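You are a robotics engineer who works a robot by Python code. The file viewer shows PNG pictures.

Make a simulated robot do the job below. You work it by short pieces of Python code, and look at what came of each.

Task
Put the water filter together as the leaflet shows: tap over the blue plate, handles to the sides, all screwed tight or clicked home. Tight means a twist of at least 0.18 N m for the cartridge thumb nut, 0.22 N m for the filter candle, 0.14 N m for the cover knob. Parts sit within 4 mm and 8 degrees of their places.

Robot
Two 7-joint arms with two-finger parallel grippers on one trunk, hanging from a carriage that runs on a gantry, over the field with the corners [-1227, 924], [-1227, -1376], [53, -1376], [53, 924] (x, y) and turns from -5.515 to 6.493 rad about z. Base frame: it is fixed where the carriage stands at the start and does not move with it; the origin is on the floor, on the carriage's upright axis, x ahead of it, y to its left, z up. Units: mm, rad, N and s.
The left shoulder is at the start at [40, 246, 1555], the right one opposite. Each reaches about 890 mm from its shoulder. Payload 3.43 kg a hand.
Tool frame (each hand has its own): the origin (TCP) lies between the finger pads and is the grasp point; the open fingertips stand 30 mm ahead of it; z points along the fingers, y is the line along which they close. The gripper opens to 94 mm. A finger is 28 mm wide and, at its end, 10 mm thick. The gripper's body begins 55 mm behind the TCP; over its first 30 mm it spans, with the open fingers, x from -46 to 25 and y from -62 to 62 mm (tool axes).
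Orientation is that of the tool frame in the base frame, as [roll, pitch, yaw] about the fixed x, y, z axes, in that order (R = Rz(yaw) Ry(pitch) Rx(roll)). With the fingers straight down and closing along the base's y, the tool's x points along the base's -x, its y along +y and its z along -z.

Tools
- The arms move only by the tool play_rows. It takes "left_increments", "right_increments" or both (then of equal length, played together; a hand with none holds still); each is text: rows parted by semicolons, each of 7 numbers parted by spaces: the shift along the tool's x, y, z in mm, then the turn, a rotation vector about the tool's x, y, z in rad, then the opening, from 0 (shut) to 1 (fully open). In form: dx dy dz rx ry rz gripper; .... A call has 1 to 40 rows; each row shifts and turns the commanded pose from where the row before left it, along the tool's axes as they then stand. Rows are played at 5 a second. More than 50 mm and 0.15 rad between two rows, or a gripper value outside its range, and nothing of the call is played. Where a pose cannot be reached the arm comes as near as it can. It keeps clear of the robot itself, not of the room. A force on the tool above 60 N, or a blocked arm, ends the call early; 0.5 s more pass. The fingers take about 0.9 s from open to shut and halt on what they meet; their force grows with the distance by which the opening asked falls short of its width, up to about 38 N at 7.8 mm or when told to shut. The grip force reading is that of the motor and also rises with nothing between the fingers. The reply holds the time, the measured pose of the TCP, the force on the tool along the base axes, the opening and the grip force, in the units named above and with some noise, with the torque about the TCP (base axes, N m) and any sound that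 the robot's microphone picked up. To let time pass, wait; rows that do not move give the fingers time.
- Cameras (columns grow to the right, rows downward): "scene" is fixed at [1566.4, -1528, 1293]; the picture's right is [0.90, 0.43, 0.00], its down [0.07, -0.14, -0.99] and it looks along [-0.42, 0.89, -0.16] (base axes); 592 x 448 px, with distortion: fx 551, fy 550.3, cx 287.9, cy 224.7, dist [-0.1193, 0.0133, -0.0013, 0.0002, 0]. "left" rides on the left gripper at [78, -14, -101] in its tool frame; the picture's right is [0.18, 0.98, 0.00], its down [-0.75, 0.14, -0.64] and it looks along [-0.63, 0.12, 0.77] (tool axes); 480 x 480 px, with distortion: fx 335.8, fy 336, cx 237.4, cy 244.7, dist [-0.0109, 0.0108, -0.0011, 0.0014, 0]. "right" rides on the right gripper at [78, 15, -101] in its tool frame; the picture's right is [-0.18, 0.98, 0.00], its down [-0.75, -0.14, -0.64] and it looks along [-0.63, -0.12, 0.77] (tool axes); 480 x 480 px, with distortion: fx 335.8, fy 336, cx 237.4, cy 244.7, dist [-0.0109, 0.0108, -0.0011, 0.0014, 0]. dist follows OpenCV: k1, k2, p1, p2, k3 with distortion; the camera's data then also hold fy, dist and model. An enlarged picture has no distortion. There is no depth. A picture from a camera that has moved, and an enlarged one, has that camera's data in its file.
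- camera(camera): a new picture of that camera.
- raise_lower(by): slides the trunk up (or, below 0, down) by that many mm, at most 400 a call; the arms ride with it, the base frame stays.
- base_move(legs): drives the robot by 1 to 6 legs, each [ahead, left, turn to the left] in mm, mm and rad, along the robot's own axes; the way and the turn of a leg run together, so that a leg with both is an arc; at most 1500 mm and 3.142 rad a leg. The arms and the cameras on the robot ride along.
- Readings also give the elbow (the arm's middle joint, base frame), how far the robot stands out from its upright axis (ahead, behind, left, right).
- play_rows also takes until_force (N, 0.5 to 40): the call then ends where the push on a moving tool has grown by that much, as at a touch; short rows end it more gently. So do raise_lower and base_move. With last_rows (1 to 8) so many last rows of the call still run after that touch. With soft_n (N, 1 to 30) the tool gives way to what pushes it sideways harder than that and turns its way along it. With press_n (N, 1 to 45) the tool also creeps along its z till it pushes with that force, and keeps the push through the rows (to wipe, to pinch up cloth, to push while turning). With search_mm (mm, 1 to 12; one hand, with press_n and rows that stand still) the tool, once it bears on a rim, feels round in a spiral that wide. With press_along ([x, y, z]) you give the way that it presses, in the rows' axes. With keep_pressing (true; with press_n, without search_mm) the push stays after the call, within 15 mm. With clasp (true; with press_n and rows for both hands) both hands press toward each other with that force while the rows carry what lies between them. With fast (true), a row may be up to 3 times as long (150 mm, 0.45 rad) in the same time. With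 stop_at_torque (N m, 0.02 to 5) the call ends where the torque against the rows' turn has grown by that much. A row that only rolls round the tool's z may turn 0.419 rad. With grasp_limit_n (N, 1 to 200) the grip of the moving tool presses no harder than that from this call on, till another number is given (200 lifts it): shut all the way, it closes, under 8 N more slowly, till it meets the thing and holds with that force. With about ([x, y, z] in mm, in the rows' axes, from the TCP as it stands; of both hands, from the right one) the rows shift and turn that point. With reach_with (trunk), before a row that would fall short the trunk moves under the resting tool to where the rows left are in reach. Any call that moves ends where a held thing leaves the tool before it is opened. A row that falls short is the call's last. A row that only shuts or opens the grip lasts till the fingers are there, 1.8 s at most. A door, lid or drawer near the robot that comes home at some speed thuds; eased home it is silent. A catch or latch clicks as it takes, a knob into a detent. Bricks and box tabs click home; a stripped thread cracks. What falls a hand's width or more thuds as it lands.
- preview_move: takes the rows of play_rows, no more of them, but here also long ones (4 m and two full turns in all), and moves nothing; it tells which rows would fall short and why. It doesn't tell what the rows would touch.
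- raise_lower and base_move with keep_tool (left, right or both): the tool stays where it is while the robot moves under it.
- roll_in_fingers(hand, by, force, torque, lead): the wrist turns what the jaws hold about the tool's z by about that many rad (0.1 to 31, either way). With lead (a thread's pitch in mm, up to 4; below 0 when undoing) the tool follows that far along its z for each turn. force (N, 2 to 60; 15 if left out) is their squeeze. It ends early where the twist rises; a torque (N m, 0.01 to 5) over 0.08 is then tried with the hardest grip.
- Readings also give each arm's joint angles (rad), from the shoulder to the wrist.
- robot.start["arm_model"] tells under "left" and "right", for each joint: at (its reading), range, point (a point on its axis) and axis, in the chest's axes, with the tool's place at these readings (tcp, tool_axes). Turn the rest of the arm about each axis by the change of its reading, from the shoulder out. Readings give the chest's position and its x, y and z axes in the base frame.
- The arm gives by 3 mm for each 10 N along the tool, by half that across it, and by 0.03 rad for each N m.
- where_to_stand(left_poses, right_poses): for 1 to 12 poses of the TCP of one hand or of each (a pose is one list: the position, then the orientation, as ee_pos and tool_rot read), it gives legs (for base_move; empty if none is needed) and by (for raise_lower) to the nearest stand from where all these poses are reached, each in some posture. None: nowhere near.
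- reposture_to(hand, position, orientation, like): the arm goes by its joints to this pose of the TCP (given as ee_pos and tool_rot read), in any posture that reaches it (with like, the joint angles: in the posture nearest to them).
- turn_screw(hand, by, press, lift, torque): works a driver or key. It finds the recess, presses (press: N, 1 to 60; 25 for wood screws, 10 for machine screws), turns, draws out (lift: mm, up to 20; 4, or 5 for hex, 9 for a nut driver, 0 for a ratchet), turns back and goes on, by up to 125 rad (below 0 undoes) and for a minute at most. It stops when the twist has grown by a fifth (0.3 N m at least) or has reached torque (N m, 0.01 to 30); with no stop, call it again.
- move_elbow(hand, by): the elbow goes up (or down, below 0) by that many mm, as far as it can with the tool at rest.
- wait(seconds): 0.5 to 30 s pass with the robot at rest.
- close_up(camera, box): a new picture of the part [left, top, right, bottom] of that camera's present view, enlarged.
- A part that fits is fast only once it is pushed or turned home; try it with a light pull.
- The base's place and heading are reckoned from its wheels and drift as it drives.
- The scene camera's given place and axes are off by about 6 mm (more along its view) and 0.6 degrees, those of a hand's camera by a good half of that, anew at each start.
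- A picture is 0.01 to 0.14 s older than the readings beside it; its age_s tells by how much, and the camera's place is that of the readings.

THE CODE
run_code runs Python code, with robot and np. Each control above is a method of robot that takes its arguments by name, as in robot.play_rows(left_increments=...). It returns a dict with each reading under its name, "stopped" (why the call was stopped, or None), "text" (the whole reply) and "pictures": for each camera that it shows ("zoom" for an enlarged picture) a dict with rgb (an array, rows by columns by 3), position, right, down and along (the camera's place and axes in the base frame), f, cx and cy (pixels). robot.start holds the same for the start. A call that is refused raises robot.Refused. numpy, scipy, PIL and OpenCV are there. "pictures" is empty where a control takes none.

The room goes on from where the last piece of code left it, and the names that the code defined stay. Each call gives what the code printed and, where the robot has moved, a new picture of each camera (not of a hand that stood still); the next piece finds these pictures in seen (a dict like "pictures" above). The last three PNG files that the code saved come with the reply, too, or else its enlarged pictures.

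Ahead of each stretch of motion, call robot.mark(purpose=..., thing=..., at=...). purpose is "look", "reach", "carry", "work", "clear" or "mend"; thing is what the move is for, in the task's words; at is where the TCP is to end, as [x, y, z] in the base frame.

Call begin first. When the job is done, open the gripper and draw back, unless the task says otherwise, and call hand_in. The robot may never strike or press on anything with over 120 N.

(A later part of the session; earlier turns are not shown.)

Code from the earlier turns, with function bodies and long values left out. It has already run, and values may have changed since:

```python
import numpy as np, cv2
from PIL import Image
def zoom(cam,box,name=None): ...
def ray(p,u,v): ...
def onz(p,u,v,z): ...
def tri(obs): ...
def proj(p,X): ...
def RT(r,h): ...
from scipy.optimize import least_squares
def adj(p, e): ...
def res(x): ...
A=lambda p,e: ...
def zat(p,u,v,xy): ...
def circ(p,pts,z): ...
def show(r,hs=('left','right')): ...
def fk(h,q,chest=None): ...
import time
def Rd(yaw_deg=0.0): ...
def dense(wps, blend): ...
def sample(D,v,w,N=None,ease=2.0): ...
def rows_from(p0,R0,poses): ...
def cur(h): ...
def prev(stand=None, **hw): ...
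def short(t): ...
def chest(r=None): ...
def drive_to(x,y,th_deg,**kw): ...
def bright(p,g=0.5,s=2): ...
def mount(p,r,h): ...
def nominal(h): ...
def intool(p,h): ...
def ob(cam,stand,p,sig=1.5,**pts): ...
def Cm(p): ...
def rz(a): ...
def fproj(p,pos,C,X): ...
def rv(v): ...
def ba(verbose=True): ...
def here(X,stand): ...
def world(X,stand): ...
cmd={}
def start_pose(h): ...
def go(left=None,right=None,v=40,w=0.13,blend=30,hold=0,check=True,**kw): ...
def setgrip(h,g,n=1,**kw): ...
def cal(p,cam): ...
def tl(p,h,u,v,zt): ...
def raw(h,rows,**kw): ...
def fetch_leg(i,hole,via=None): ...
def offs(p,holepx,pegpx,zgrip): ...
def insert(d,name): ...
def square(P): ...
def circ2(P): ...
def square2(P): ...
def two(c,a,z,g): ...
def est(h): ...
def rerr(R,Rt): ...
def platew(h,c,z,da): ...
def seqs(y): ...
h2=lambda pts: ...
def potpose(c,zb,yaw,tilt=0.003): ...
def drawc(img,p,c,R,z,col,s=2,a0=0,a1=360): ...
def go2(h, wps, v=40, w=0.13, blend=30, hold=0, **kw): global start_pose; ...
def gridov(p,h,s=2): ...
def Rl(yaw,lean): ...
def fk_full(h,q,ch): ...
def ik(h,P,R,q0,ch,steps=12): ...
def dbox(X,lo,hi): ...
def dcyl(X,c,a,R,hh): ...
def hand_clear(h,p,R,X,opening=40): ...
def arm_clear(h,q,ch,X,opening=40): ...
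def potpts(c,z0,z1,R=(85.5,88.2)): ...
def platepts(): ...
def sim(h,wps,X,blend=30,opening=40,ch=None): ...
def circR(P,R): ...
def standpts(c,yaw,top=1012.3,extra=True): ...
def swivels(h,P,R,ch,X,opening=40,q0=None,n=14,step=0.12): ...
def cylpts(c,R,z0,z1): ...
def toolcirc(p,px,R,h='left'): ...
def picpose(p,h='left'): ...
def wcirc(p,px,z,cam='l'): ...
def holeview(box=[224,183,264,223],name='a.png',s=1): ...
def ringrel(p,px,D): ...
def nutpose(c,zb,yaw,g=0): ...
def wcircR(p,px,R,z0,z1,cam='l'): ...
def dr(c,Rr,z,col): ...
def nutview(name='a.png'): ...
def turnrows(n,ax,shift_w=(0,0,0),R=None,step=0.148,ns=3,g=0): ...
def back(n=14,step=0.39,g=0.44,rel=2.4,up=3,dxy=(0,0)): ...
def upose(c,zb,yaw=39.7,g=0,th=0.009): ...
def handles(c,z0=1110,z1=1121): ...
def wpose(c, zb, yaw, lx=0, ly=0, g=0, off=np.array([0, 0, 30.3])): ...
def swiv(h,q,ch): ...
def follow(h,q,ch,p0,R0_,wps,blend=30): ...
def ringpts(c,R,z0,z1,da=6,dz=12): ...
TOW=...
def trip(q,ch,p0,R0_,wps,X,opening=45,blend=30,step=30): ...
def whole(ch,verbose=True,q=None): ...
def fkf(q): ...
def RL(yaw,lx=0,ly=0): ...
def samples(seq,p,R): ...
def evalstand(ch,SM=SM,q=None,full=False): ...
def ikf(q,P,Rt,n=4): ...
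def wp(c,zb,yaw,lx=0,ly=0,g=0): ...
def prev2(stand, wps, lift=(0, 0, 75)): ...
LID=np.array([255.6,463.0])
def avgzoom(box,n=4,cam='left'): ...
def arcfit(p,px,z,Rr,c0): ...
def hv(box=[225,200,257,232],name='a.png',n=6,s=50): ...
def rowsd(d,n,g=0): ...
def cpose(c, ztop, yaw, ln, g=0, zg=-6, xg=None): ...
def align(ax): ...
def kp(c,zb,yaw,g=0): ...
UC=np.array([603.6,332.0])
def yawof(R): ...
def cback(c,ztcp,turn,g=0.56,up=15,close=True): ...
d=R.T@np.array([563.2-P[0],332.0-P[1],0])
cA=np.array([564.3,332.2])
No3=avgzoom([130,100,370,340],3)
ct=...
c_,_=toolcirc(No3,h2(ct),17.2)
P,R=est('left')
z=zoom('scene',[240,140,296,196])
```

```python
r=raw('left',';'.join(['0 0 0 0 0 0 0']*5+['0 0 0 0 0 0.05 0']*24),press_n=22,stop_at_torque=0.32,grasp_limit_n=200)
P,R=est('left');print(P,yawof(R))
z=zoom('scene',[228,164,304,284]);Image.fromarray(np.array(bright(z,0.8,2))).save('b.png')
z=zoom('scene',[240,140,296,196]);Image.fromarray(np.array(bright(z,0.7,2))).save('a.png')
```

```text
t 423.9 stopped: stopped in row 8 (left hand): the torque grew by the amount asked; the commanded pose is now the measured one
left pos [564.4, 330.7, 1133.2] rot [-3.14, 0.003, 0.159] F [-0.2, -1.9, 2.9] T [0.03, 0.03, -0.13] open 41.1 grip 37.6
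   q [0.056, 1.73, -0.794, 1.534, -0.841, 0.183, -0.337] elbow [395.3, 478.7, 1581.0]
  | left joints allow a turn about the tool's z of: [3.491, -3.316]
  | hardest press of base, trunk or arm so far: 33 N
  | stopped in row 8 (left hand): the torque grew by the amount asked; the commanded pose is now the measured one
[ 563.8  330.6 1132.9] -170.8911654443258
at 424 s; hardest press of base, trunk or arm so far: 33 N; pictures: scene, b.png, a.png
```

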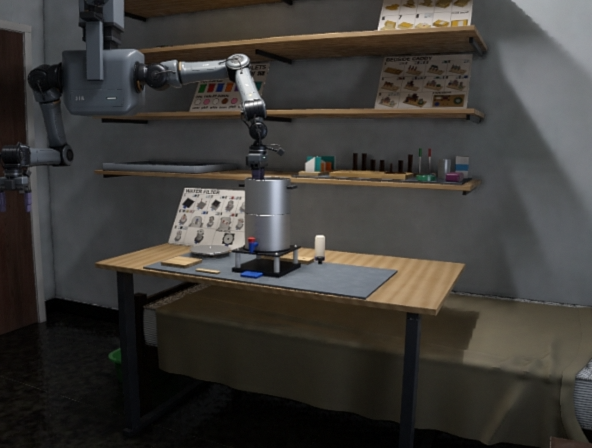

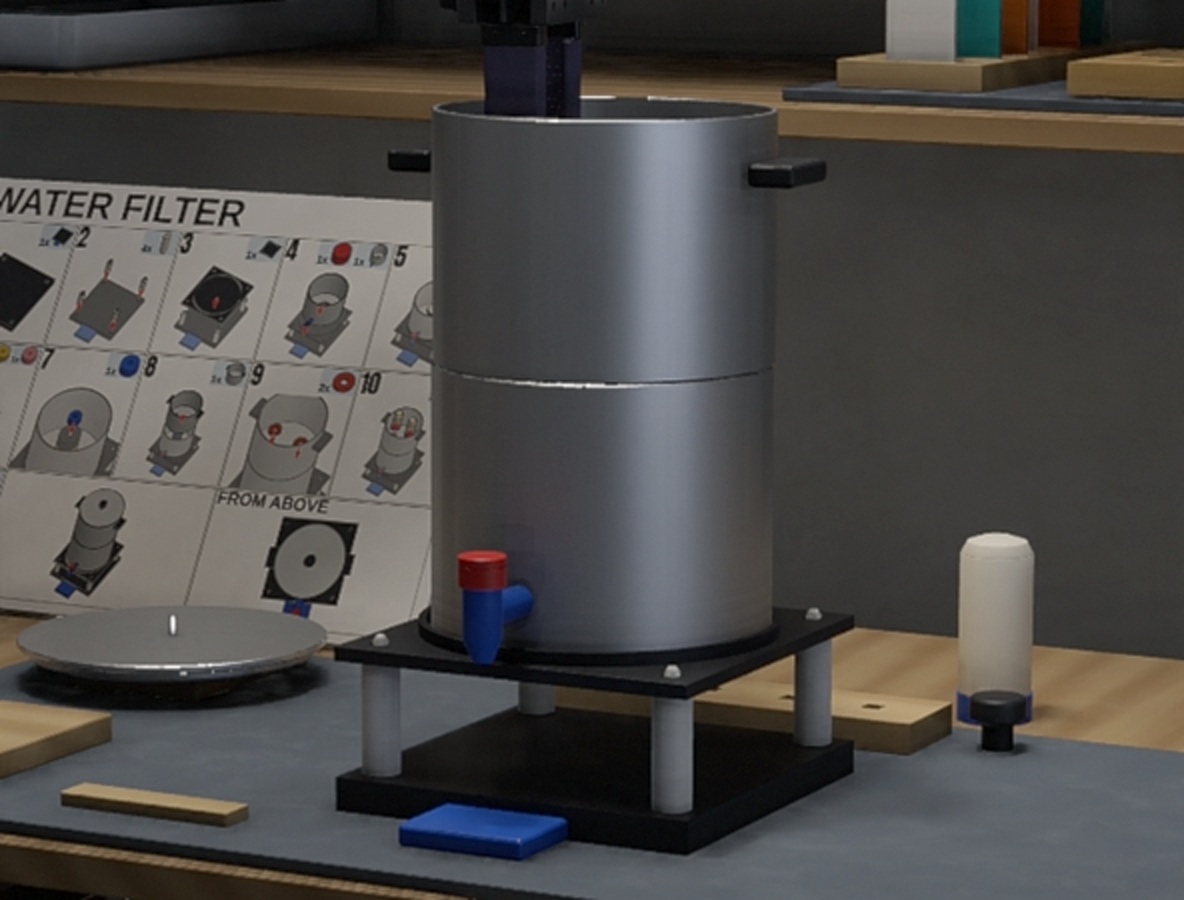

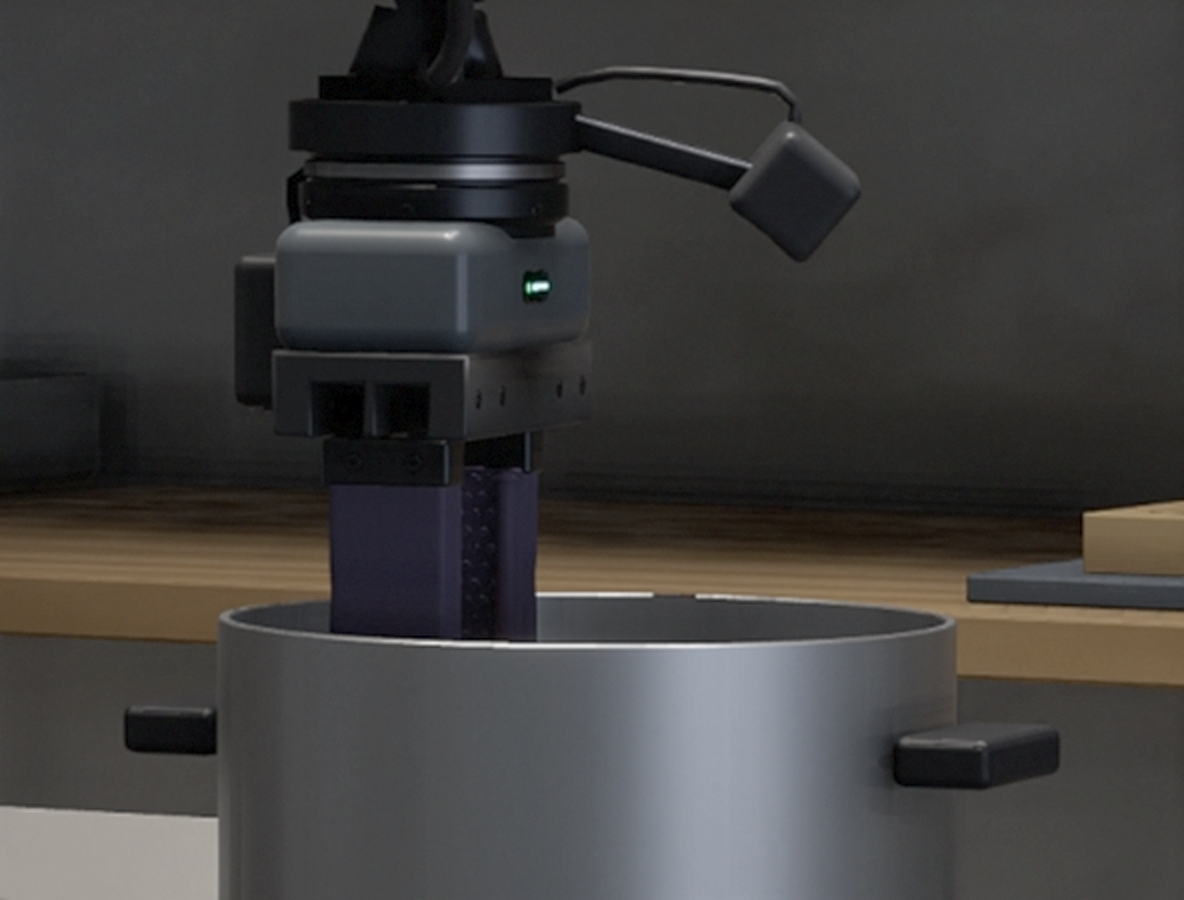

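```python
y0=yawof(est('left')[1])
r=raw('left',';'.join(['0 0 0 0 0 0 0']*4+['0 0 0 0 0 0.012 0']*4+['0 0 0 0 0 0 0']*2),press_n=22)
P,R=est('left');print(P,np.radians(yawof(R)-y0))
```

```text
t 426.1 stopped: None
left pos [565.1, 330.7, 1132.6] rot [-3.141, 0.002, 0.134] F [-6.3, 0.1, 19.2] T [0.05, 0.05, 0.48] open 41.1 grip 37.2
   q [0.052, 1.726, -0.789, 1.531, -0.843, 0.185, -0.365] elbow [391.6, 478.7, 1580.8]
  | left joints allow a turn about the tool's z of: [3.316, -3.316]
  | hardest press of base, trunk or arm so far: 33 N
[ 565.1  330.7 1132.8] -0.025991871020098672
at 426 s; hardest press of base, trunk or arm so far: 33 N; pictures: scene
```

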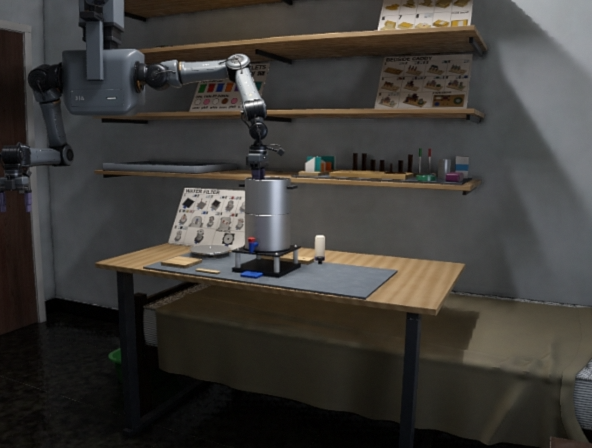

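```python
robot.mark(purpose='clear',thing='filter candle',at=[565,331,1200])
r=raw('left','0 0 -3 0 0 0 0;0 0 -3 0 0 0 0;0 0 0 0 0 0 0.57;0 0 -15 0 0 0 0.57;0 0 -28 0 0 0 0.6;0 0 -20 0 0 0 0.62')
Np0=robot.camera(camera='left')['pictures']['left'];Image.fromarray(np.array(bright(Np0,0.7,2))).save('a.png')
z=zoom('scene',[240,140,296,196]);Image.fromarray(np.array(bright(z,0.7,1))).save('b.png')
sB_=np.array([644,332.]);C2=np.array([711,622.]);KN=np.array([750,519.])
def U(c,z,yaw): return (np.array([c[0],c[1],z]),Rd(yaw),1)
Q1=[U(C2,1000,270),U(C2,880,300),U(C2,1100,300),U((690,480),1270,330),U(sB_,1270,355),U(sB_,1125,355),U(sB_,1135,240),U(sB_,1135,120),U(sB_,1135,30)]
Q2=[U(sB_,1200,180),U((330,440),1200,180),U(LID,1000,180),U(LID,846,180),U(LID,1000,180),U((380,420),1220,180),U(UC,1220,180),U(UC,1180,180),U(UC,1230,180),U(KN,1200,240),U(KN,826,270),U(KN,1220,300),U(UC,1220,350),U(UC,1185,350),U(UC,1185,200),U(UC,1185,50)]
for st_ in ([50,430,1547,-1.114],[50,500,1547,-1.114],[50,430,1510,-1.114],[50,500,1510,-1.114],[50,560,1510,-1.4],[50,500,1510,-1.4]):
    print(st_,prev2(np.array(st_),Q1,(0,0,1))[:150]);print('      ',prev2(np.array(st_),Q2,(0,0,1))[:150])
```

```text
t 428.3 stopped: None
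left pos [564.6, 331.7, 1194.3] rot [-3.139, 0.001, 0.112] F [0.5, -0.5, 0.7] T [0.03, 0.01, 0.0] open 58.0 grip 0.1
   q [0.105, 1.887, -0.82, 1.639, -0.846, 0.269, -0.328] elbow [382.0, 479.2, 1632.8]
  | left joints allow a turn about the tool's z of: [3.491, -3.491]
  | hardest press of base, trunk or arm so far: 33 N
[50, 430, 1547, -1.114] left hand would fall short: row 6 (row 6: joint 5, 7 at its end (1 is at the shoulder); short by 7.0 mm and 0.017 rad; another posture of the arm reac
       left hand would fall short: row 3, 4, 7, 8, 12, 14 (row 3: joint 4 at its end (1 is at the shoulder); short by 155.0 mm and 0.0 rad; another posture o
[50, 500, 1547, -1.114] left hand would fall short: row 6, 7, 8 (row 6: joint 1, 5, 7 at its end (1 is at the shoulder); short by 20.0 mm and 0.07 rad; another posture of the
       left hand would fall short: row 3, 4, 7, 8, 14, 15 (row 3: joint 4, 5 at its end (1 is at the shoulder); short by 107.0 mm and 0.0 rad; another postur
[50, 430, 1510, -1.114] left hand would fall short: row 6, 7 (row 6: joint 5, 7 at its end (1 is at the shoulder); short by 11.0 mm and 0.035 rad; another posture of the arm 
       left hand would fall short: row 3, 4, 5, 7, 8, 9, 10, 11, 13, 14, 15 (row 3: joint 4 at its end (1 is at the shoulder); short by 180.0 mm and 0.0 rad;
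[50, 500, 1510, -1.114] left hand would fall short: row 6, 7 (row 6: joint 5, 7 at its end (1 is at the shoulder); short by 27.0 mm and 0.087 rad; another posture of the arm 
       left hand would fall short: row 3, 4, 7, 8, 11, 12, 14, 15 (row 3: joint 4, 5 at its end (1 is at the shoulder); short by 132.0 mm and 0.0 rad; anothe
[50, 560, 1510, -1.4] left hand would fall short: row 6, 7 (row 6: joint 5, 7 at its end (1 is at the shoulder); short by 33.0 mm and 0.105 rad; another posture of the arm 
       left hand would fall short: row 3, 4, 5, 7, 8, 14, 15 (row 3: joint 4 at its end (1 is at the shoulder); short by 152.0 mm and 0.0 rad; another postur
[50, 500, 1510, -1.4] left hand would fall short: row 6, 7 (row 6: joint 5, 7 at its end (1 is at the shoulder); short by 19.0 mm and 0.052 rad; another posture of the arm 
       left hand would fall short: row 3, 4, 5, 7, 8, 9, 10, 11, 12, 13, 14, 15, 16, 17 (row 3: joint 4 at its end (1 is at the shoulder); short by 191.0 mm
at 428 s; hardest press of base, trunk or arm so far: 33 N; pictures: scene, left, a.png, b.png
```

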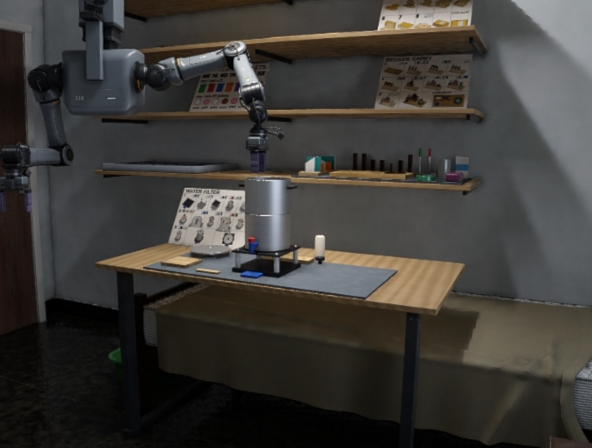

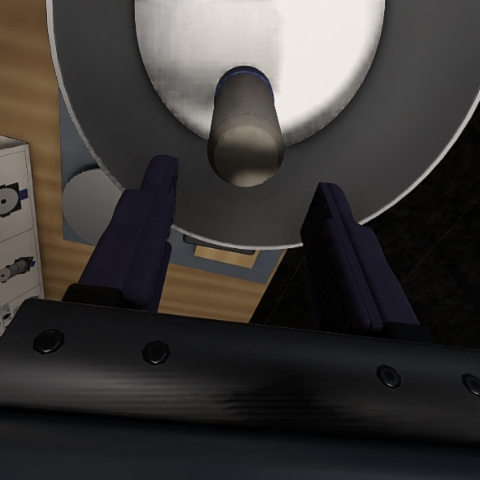

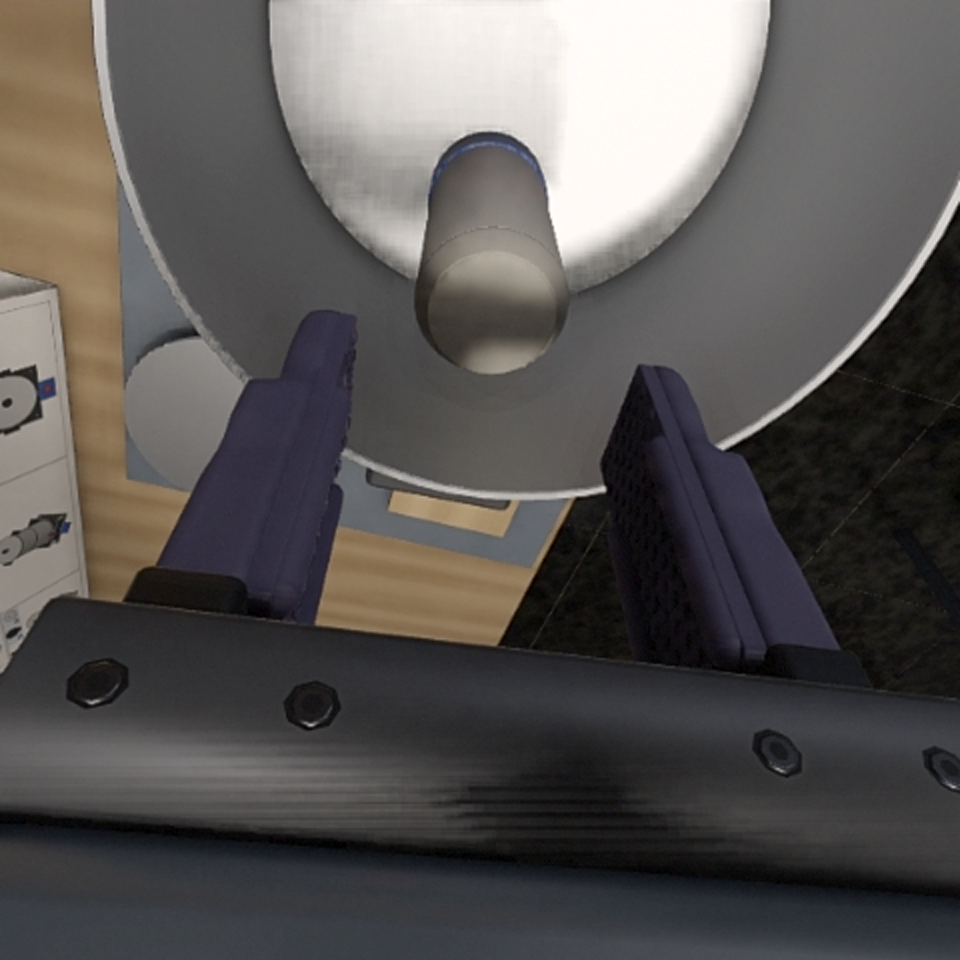

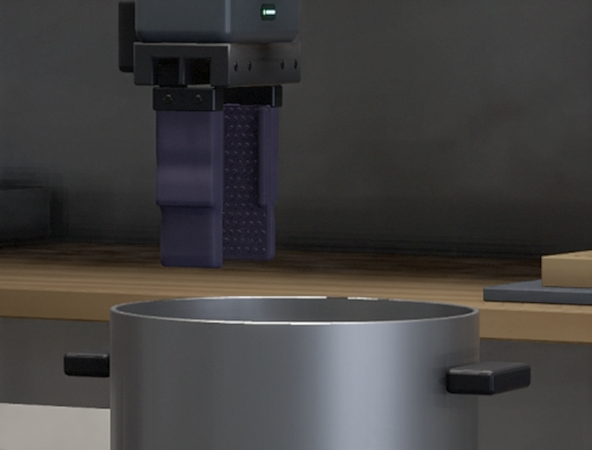

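```python
import re
Q1=[U(C2,1000,270),U(C2,880,300),U(C2,1100,300),U((690,480),1270,320),U(sB_,1270,335),U(sB_,1125,335),U(sB_,1135,240),U(sB_,1135,120),U(sB_,1135,30)]
Q2=[U(sB_,1200,180),U((440,400),1190,180),U(LID+[60,-20],1000,180),U(LID,846,180),U(LID,900,180),U((380,400),1050,180),U((400,380),1215,180),U(UC,1215,180),U(UC,1180,180),U(UC,1230,180),U(KN,1150,240),U(KN,826,270),U(KN,1215,300),U(UC,1215,335),U(UC,1185,335),U(UC,1185,200),U(UC,1185,50)]
def sh(t): 
    m=re.search(r'short: (row [\d, ]+) \(row \d+: ([^;(]*)[^;]*; short by ([\d.]+)',t);return 'OK' if 'every row' in t else (m.groups() if m else t[:80])
t0=time.time()
for cz in (1547,1490,1440):
  for cx in (50,0,-50):
    for cy in (380,450,520):
        st_=np.array([cx,cy,cz,-1.114]);print(cx,cy,cz,sh(prev2(st_,Q1,(0,0,1))),'|',sh(prev2(st_,Q2,(0,0,1))))
print(time.time()-t0)
```

```text
50 380 1547 OK | ('row 3, 4, 8, 9, 13', 'joint 4 at its end ', '59.0')
50 450 1547 OK | ('row 3, 4, 8, 9, 13', 'joint 4, 5 at its end ', '20.0')
50 520 1547 OK | ('row 13', 'the arm is stretched', '8.0')
0 380 1547 OK | ('row 8, 9, 13, 14', 'joint 4 at its end ', '78.0')
0 450 1547 OK | ('row 8, 13', 'joint 4, 5 at its end ', '31.0')
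0 520 1547 OK | ('row 13, 14', 'the arm is stretched', '56.0')
-50 380 1547 ('row 3', 'the arm is stretched', '35.0') | ('row 8, 13, 14', 'joint 4 at its end ', '20.0')
-50 450 1547 ('row 3', 'the arm is stretched', '15.0') | ('row 13, 14', 'the arm is stretched', '113.0')
-50 520 1547 ('row 3, 5, 7, 8', 'the arm is stretched', '6.0') | ('row 13, 14', 'the arm is stretched', '113.0')
50 380 1490 OK | ('row 3, 4, 5, 6, 7, 8, 9', 'joint 4 at its end ', '92.0')
50 450 1490 OK | ('row 3, 4, 5, 6, 7, 8, 9', 'joint 4, 5 at its end ', '56.0')
50 520 1490 OK | ('row 4, 8', 'joint 4, 5 at its end ', '231.0')
0 380 1490 OK | ('row 3, 4, 5, 8, 9', 'joint 4 at its end ', '43.0')
0 450 1490 OK | ('row 3, 4, 8, 9, 11, 12, 13', 'joint 4 at its end ', '15.0')
0 520 1490 OK | OK
-50 380 1490 OK | ('row 8, 13, 14', 'joint 4 at its end ', '93.0')
-50 450 1490 OK | ('row 13, 14', 'the arm is stretched', '52.0')
-50 520 1490 OK | ('row 13, 14', 'the arm is stretched', '59.0')
50 380 1440 OK | ('row 3, 4, 5, 6, 7, 8, 9', 'joint 4 at its end ', '107.0')
50 450 1440 OK | ('row 3, 4, 5, 6, 7, 8, 9', 'joint 4, 5 at its end ', '74.0')
50 520 1440 OK | ('row 3, 4, 5, 6, 7, 8, 9', 'joint 4 at its end ', '25.0')
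0 380 1440 OK | ('row 3, 4, 5, 6, 7, 8, 9', 'joint 4 at its end ', '59.0')
0 450 1440 OK | ('row 3, 4, 5, 6, 7, 8, 9, 10, 11, 12, 13', 'joint 4 at its end ', '31.0')
0 520 1440 OK | ('row 4, 5, 6, 7', 'joint 1, 4 at its end ', '175.0')
-50 380 1440 OK | ('row 3, 4, 5, 6, 7, 8, 9, 13', 'joint 4 at its end ', '10.0')
-50 450 1440 OK | ('row 4, 5, 8, 13', 'joint 4 at its end ', '183.0')
-50 520 1440 OK | ('row 13, 14, 15', 'the arm is stretched', '9.0')
75.08830833435059
at 428 s; hardest press of base, trunk or arm so far: 33 N; pictures: scene
```

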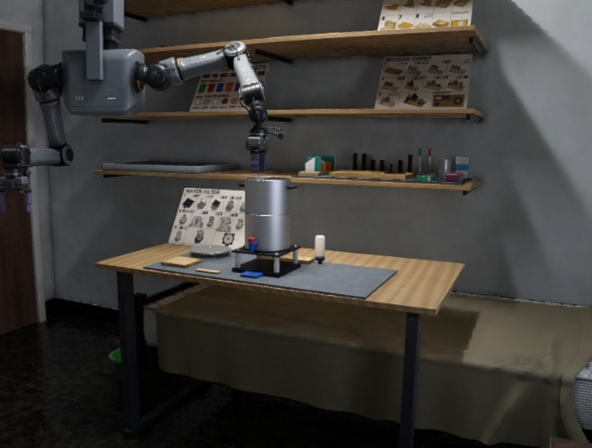

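```python
robot.mark(purpose='reach',thing='filter candle',at=[711,622,882])
r=drive_to(50,520,np.degrees(-1.114));cmd.pop('left',None)
Nq0=robot.camera(camera='left')['pictures']['left'];Image.fromarray(np.array(bright(Nq0,0.7,2))).save('a.png')
```

```text
t 430.7 stopped: None
left pos [766.0, 572.8, 1194.9] rot [-3.139, 0.001, 0.107] F [-0.9, -0.4, 0.4] T [-0.02, 0.01, -0.01] open 58.0 grip 0.1
   q [0.103, 1.885, -0.82, 1.637, -0.846, 0.269, -0.33] elbow [585.8, 721.1, 1635.9]
right pos [-57.5, 119.8, 1045.6] rot [-3.14, 0.0, 2.028] F [-0.8, -0.2, 0.7] T [0.03, 0.0, -0.01] open 91.9 grip 0.2
   q [-0.347, -0.105, 0.175, 2.059, -0.283, -1.702, 0.079] elbow [-168.9, 464.0, 1220.4]
  | hardest press of base, trunk or arm so far: 33 N
[46.3, 515.9, -1.114] [46.2, 516.3, 1547.3]
at 431 s; hardest press of base, trunk or arm so far: 33 N; pictures: scene, right, left, a.png
```

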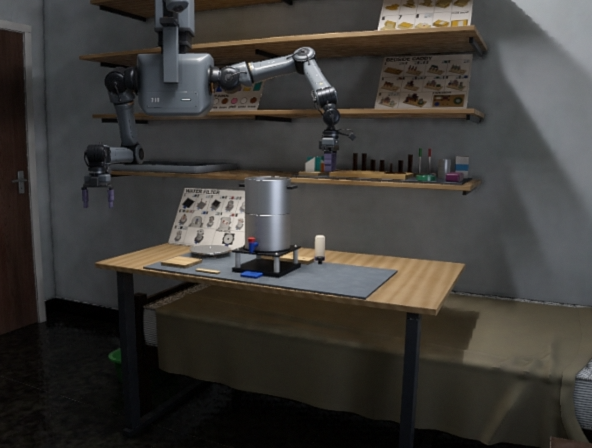

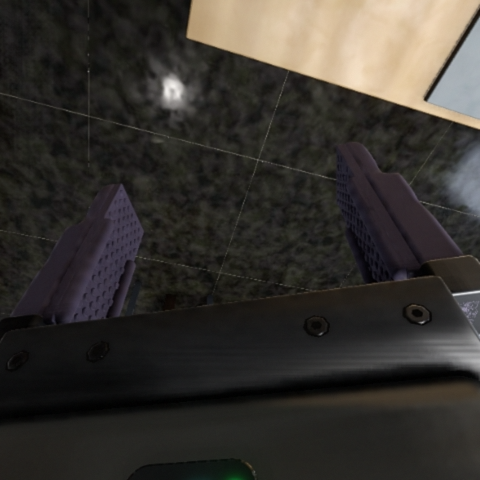

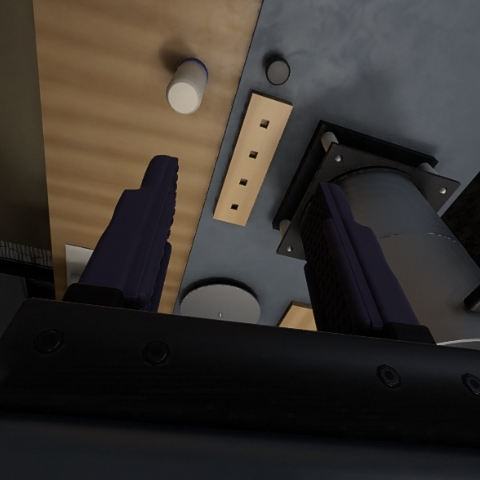

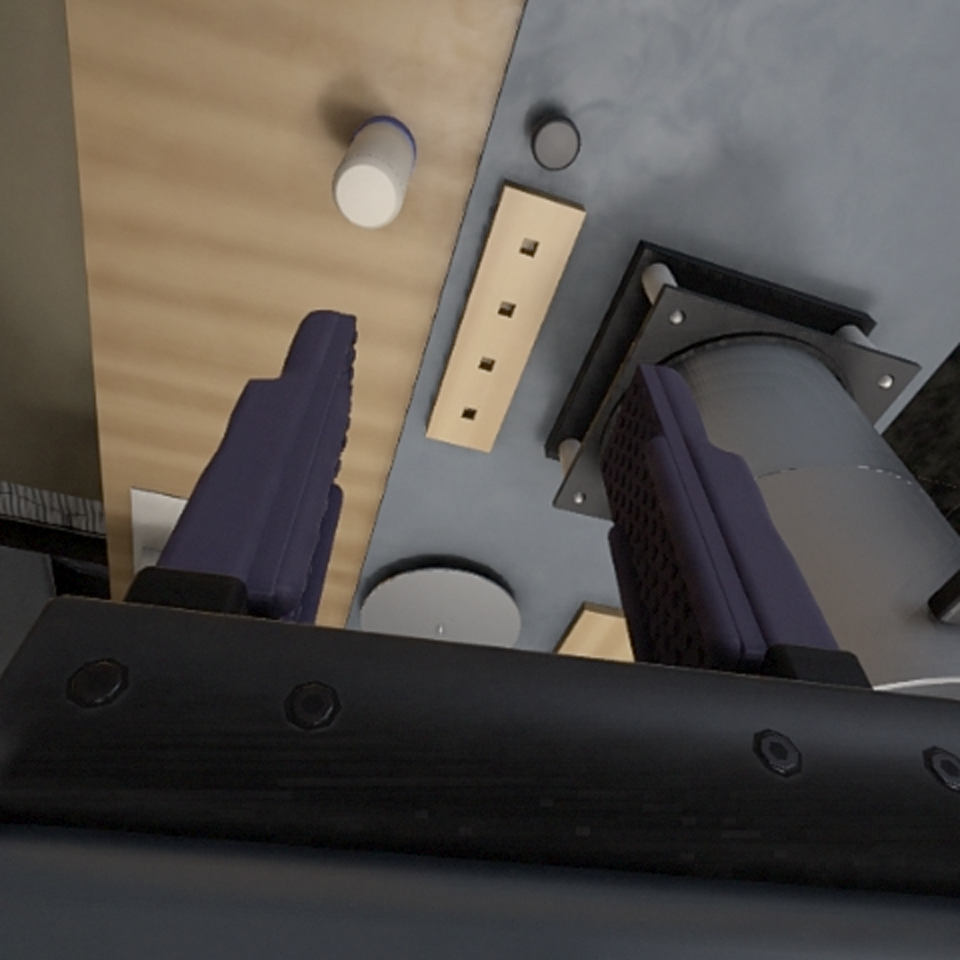

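```python
Nq1=zoom('left',[160,20,310,170]);Image.fromarray(np.array(bright(Nq1,0.8,2))).save('a.png')
Nq2=zoom('left',[310,110,470,270]);Image.fromarray(np.array(bright(Nq2,0.6,2))).save('b.png')
```

```text
at 431 s; hardest press of base, trunk or arm so far: 33 N; pictures: a.png, b.png
```

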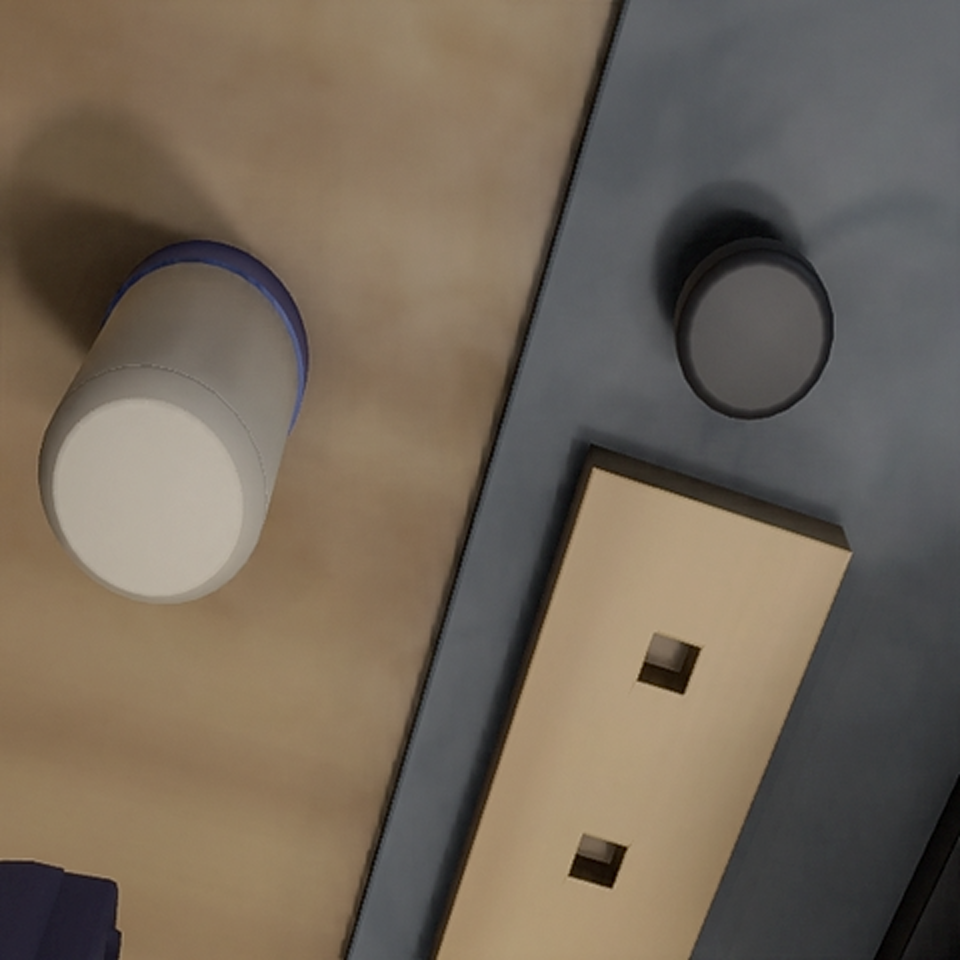

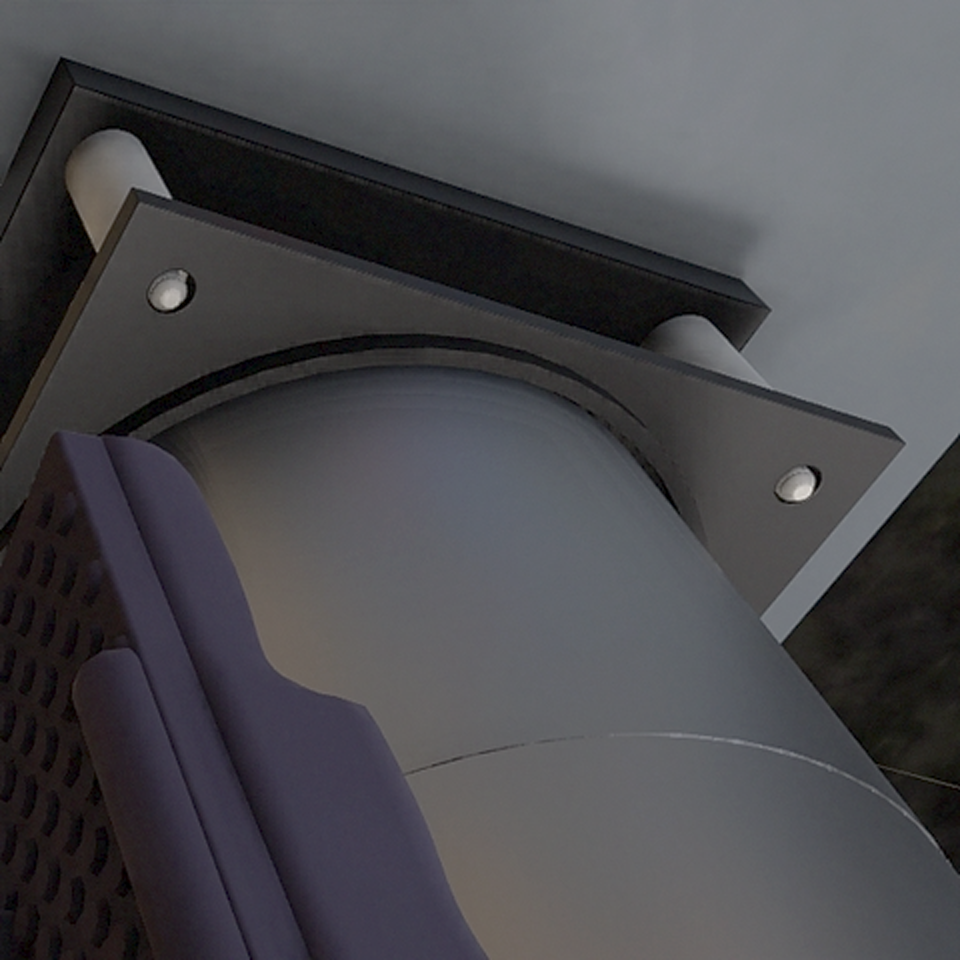

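```python
q=cal(Nq2,'l');print('pegs',onz(q,*h2([(171,298)])[0],879.5),onz(q,*h2([(802,491)])[0],879.5))
ct=[(53,490),(78,425),(138,398),(205,425),(243,505),(220,570),(158,597),(90,568)]
cb=[(125,283),(160,250),(205,240),(260,262),(298,310),(309,365)]
for z in (886,889,892):print(z,wcirc(Nq1,h2(ct),z),wcirc(Nq1,h2(cb),z-105))
kt=[(676,335),(700,275),(760,250),(812,275),(834,330),(808,395),(748,419),(698,395)]
for z in (808,812,816):print('knob',z,wcirc(Nq1,h2(kt),z))
z=zoom('scene',[306,230,334,266]);Image.fromarray(np.array(bright(z,0.5,2))).save('a.png');Sk=z
```

```text
pegs [688.4 417.5 879.5] [687.2 253.1 879.5]
886 (array([708. , 627.7]), np.float64(17.048574193906195), np.float64(0.12937661755694663)) (array([707.5, 628.1]), np.float64(21.724260941362502), np.float64(0.15363958380416065))
889 (array([709. , 627.5]), np.float64(16.922074531149143), np.float64(0.1284166488140457)) (array([708.3, 628. ]), np.float64(21.596299323800725), np.float64(0.15273460618310963))
892 (array([710. , 627.3]), np.float64(16.79557486838404), np.float64(0.12745668006232336)) (array([709. , 627.8]), np.float64(21.4683377062111), np.float64(0.15182962857999627))
knob 808 (array([749.9, 519.9]), np.float64(16.005538440035213), np.float64(0.4192925762908679))
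knob 812 (array([750.7, 520.6]), np.float64(15.872799168457394), np.float64(0.4158152430252411))
knob 816 (array([751.5, 521.3]), np.float64(15.740059896917138), np.float64(0.41233790978037455))
at 431 s; hardest press of base, trunk or arm so far: 33 N; pictures: a.png
```

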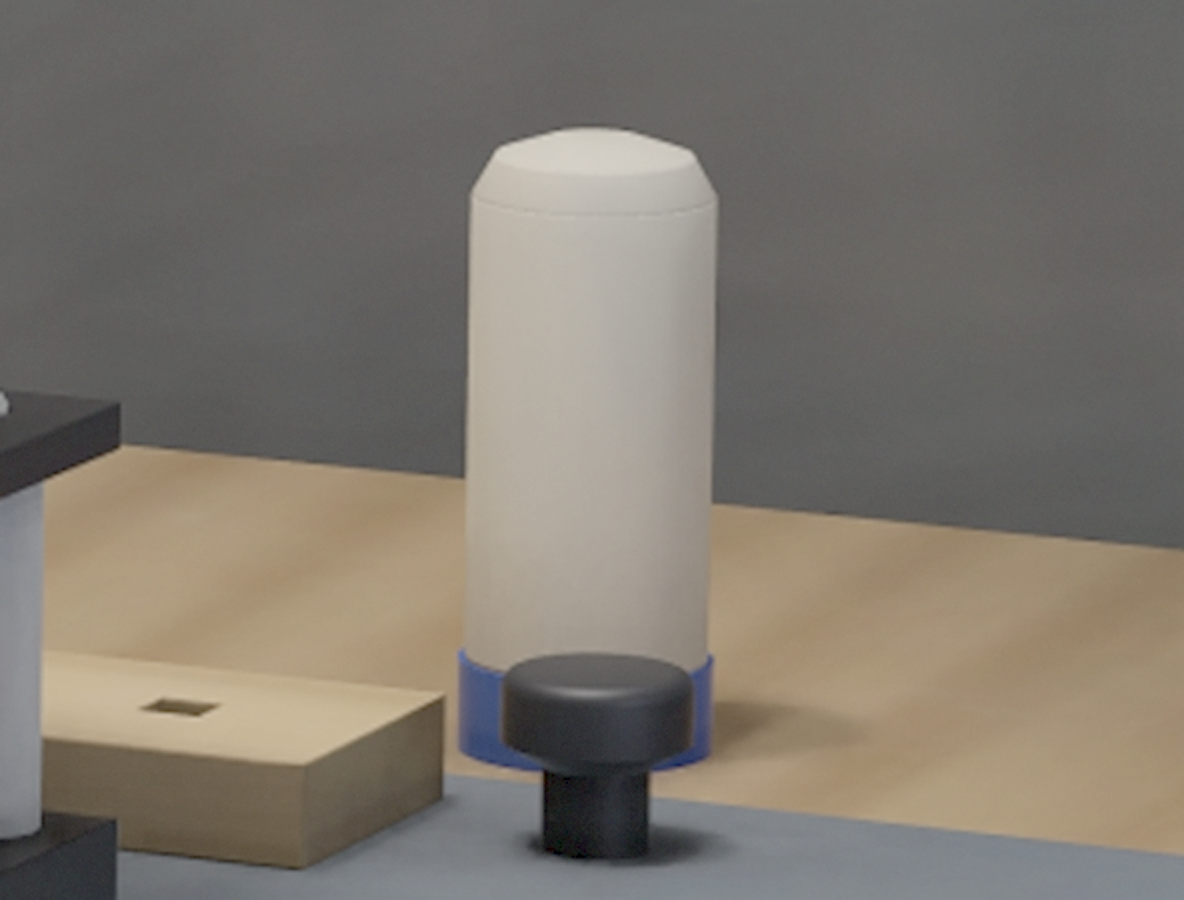

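```python
C2=np.array([708.2,627.6]);DR=np.array([1.5,4.8]);UC2=UC+DR+[1,0];TOW2=TOW+[*DR,0]
wps=[(np.array([725,612,1060.]),Rd(255),0.62),(np.array([*C2,932.]),Rd(310),0.62)]
print(sim('left',wps+[U(C2,890,310)],TOW2,60));print(prev(None,left=wps+[U(C2,890,310),U(C2,1100,310),U((690,480),1270,325),U(UC2+[40,0],1270,335),U(UC2+[40,0],1135,335)]))
r=go(left=wps,v=35,w=0.14,hold=1)
P,R=est('left');print(P,rerr(R,Rd(310)))
Nr0=zoom('left',[130,20,370,260]);Image.fromarray(np.array(bright(Nr0,0.7,2))).save('a.png')
```

```text
{'fore': (168.5, [708.0, 628.0, 890.0]), 'elbow': (304.2, [708.0, 628.0, 890.0]), 'j5': (152.8, [708.0, 628.0, 890.0]), 'j6': (156.8, [714.0, 622.0, 974.0]), 'body': (157.5, [743.0, 595.0, 1119.0]), 'cam': (237.1, [709.0, 627.0, 914.0]), 'fing': (159.5, [708.0, 628.0, 890.0])}
every row is in reach
rows 19
t 434.6 stopped: None
left pos [708.0, 627.1, 930.1] rot [-3.14, -0.001, 2.267] F [-0.3, -0.9, -0.5] T [0.0, -0.02, 0.0] open 58.0 grip 0.1
   q [0.091, 1.337, -1.14, 1.222, -0.513, 0.072, 1.662] elbow [585.6, 709.6, 1443.4]
  | left joints allow a turn about the tool's z of: [4.887, -1.396]
  | hardest press of base, trunk or arm so far: 33 N
[708.1 626.8 930.4] [0.0007, 0.0019, -0.0025]
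at 435 s; hardest press of base, trunk or arm so far: 33 N; pictures: scene, left, a.png
```

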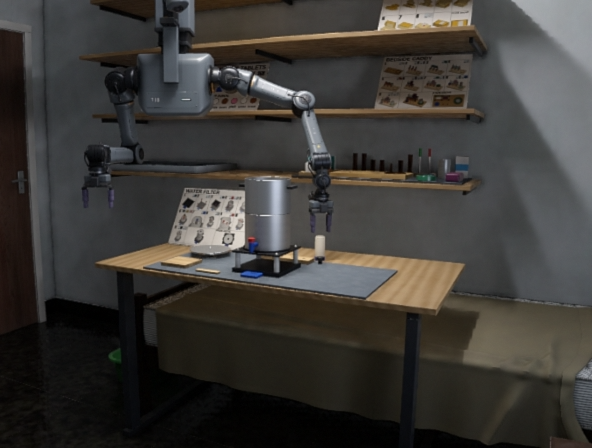

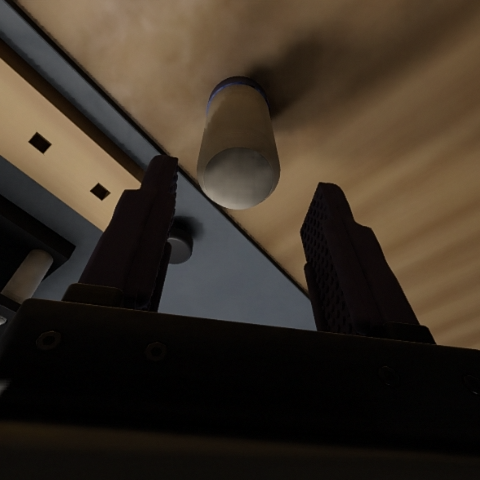

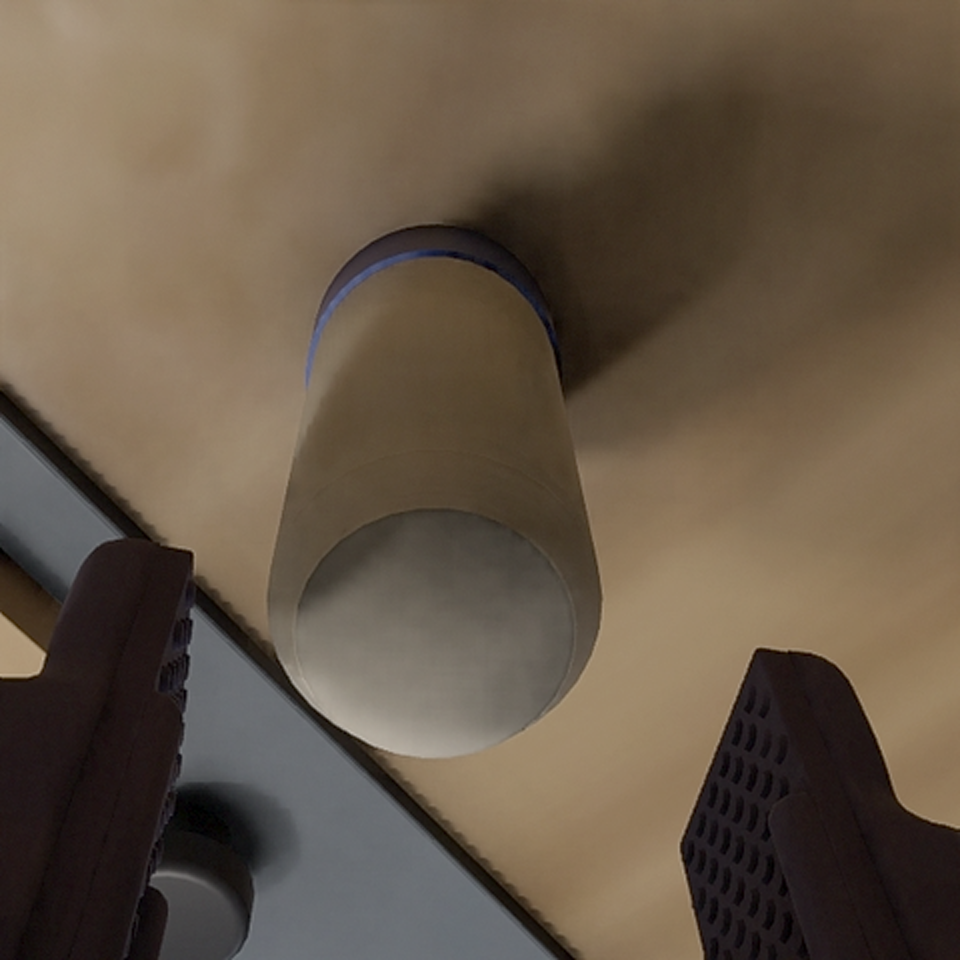

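```python
ct=[(295,630),(318,565),(370,523),(437,508),(505,525),(555,570),(577,635),(555,703),(500,745),(437,758),(370,742),(318,698)]
cc=[(306,375),(318,318),(365,268),(435,250),(505,272),(548,320),(562,380)]
a1=toolcirc(Nr0,h2(ct),17.2);a2=toolcirc(Nr0,h2(cc),22);print(a1,a2)
# the two circles lie 89 mm apart on one upright axis
Pp,Rp=picpose(Nr0)
def cfit(p,ct,cc,z0):
    f=lambda z:np.r_[wcirc(p,h2(ct),z[0])[0]-wcirc(p,h2(cc),z[0]-88.7)[0],3*(wcirc(p,h2(ct),z[0])[1]-17.2),3*(wcirc(p,h2(cc),z[0]-88.7)[1]-22)]
    z=least_squares(f,[z0]).x[0];return z,wcirc(p,h2(ct),z),wcirc(p,h2(cc),z-88.7)
o=cfit(Nr0,ct,cc,887);print(o,Pp)
```

```text
(array([-2.5, -1.8, 49.4]), np.float64(0.24525969712640006)) (array([ -1.6,  -2.6, 135.4]), np.float64(0.24337676795618535))
(np.float64(882.3915743936301), (array([707.9, 623.8]), np.float64(17.060486211664447), np.float64(0.24795551903106272)), (array([707.4, 623.4]), np.float64(22.15608498779362), np.float64(0.247343729747314))) [708.2 626.4 930.7]
at 435 s; hardest press of base, trunk or arm so far: 33 N; pictures: none, as the robot has not moved
```

```python
C2=np.array([707.7,623.6]);cmd['left']=est('left')
r=go2('left',[(np.array([*C2,905.]),Rd(310),0.6),(np.array([*C2,886.5]),Rd(310),0.56)],v=14,blend=5)
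P,R=est('left');print(P,rerr(R,Rd(310)))
Nr1=avgzoom([120,60,380,320],3);Image.fromarray(np.array(bright(Nr1,0.6,2))).save('a.png')
```

```text
rows 6
t 436.1 stopped: None
left pos [708.2, 625.2, 888.9] rot [-3.141, 0.004, 2.273] F [0.0, 0.3, -0.5] T [0.03, 0.01, 0.0] open 52.8 grip 0.0
   q [0.122, 1.189, -1.148, 1.023, -0.51, 0.096, 1.588] elbow [571.2, 694.4, 1398.5]
  | left joints allow a turn about the tool's z of: [5.061, -5.934]
  | hardest press of base, trunk or arm so far: 33 N
[708.5 625.3 888.2] [-0.0031, -0.0022, 0.0035]
at 436 s; hardest press of base, trunk or arm so far: 33 N; pictures: scene, left, a.png
```

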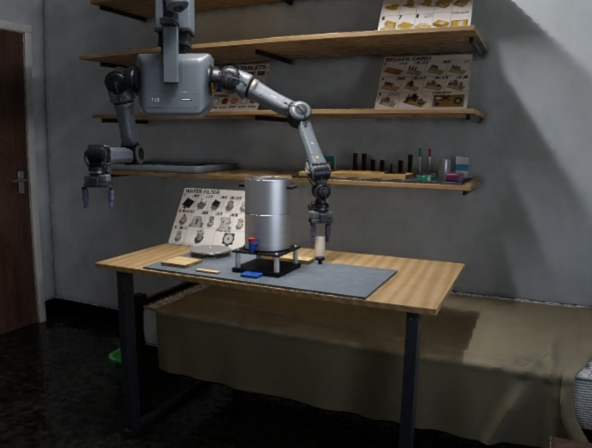

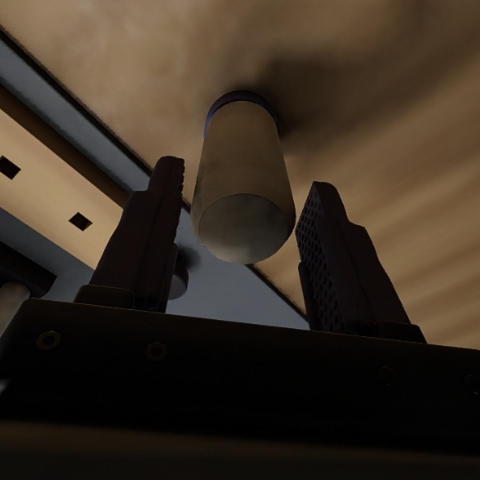

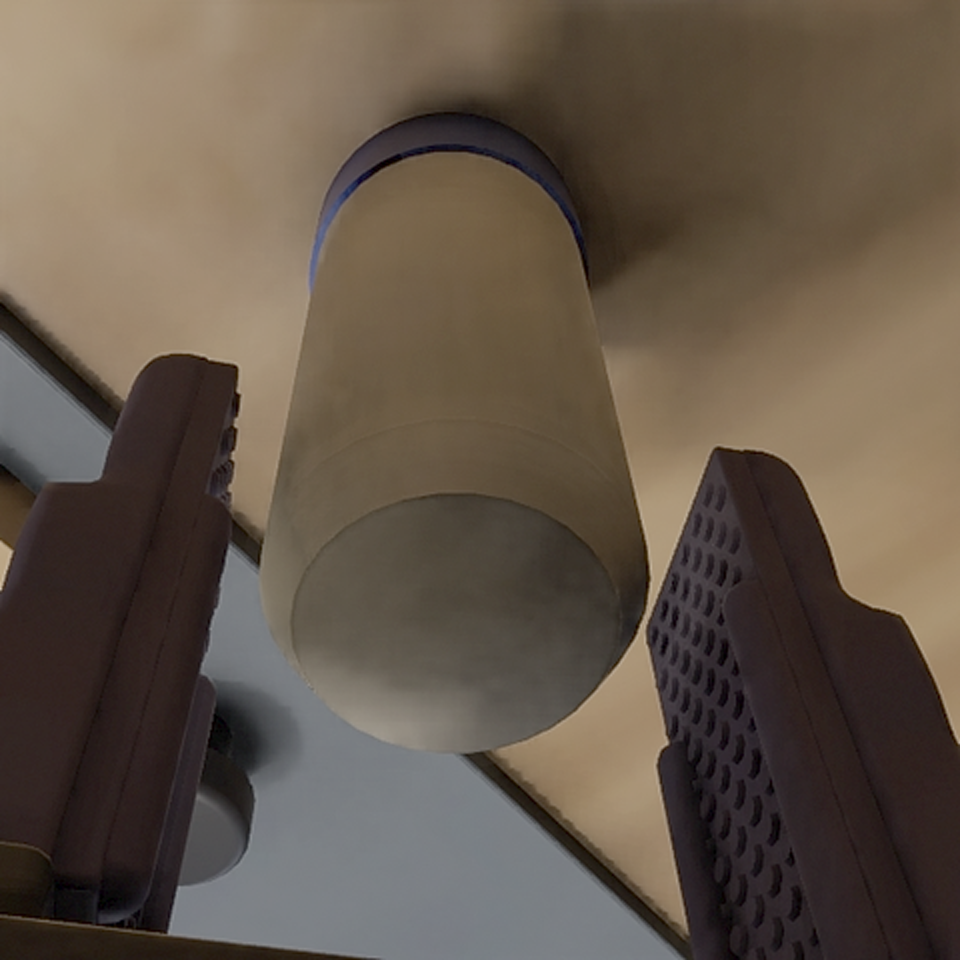

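```python
ct=[(291,620),(318,553),(378,510),(456,493),(535,512),(594,558),(622,627),(597,695),(535,738),(456,753),(378,736),(318,692)]
cc=[(310,280),(326,212),(378,163),(450,144),(522,164),(572,212),(590,285)]
o=cfit(Nr1,ct,cc,883);Pp,Rp=picpose(Nr1);print(o,Pp)
t_=Rp.T@(np.r_[o[1][0],o[0]]-Pp);print(t_,Rp.T@(np.r_[o[2][0],o[0]-88.7]-Pp))
d=t_-[0,0,4.5]
r=raw('left','%.2f %.2f %.2f 0 0 0 0.52;0 0 0 0 0 0 0'%tuple(d),grasp_limit_n=30)
Nr2=avgzoom([120,60,380,320],3);Image.fromarray(np.array(bright(Nr2,0.6,2))).save('a.png')
```

```text
(np.float64(882.8558028647839), (array([708.1, 625.4]), np.float64(17.01656016580268), np.float64(0.3870817953282142)), (array([707.8, 625.2]), np.float64(22.25194191462459), np.float64(0.25308589526546044))) [708.8 625.5 887.5]
[ 0.5 -0.6  4.6] [ 0.8 -0.9 93.3]
t 437.5 stopped: None
left pos [708.1, 624.1, 887.1] rot [3.14, 0.004, 2.273] F [0.0, 1.6, -0.4] T [0.04, 0.0, 0.03] open 40.9 grip 28.5
   q [0.124, 1.187, -1.148, 1.023, -0.511, 0.093, 1.588] elbow [571.2, 694.4, 1398.5]
  | left joints allow a turn about the tool's z of: [5.061, -5.934]
  | hardest press of base, trunk or arm so far: 33 N
at 438 s; hardest press of base, trunk or arm so far: 33 N; pictures: scene, left, a.png
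```

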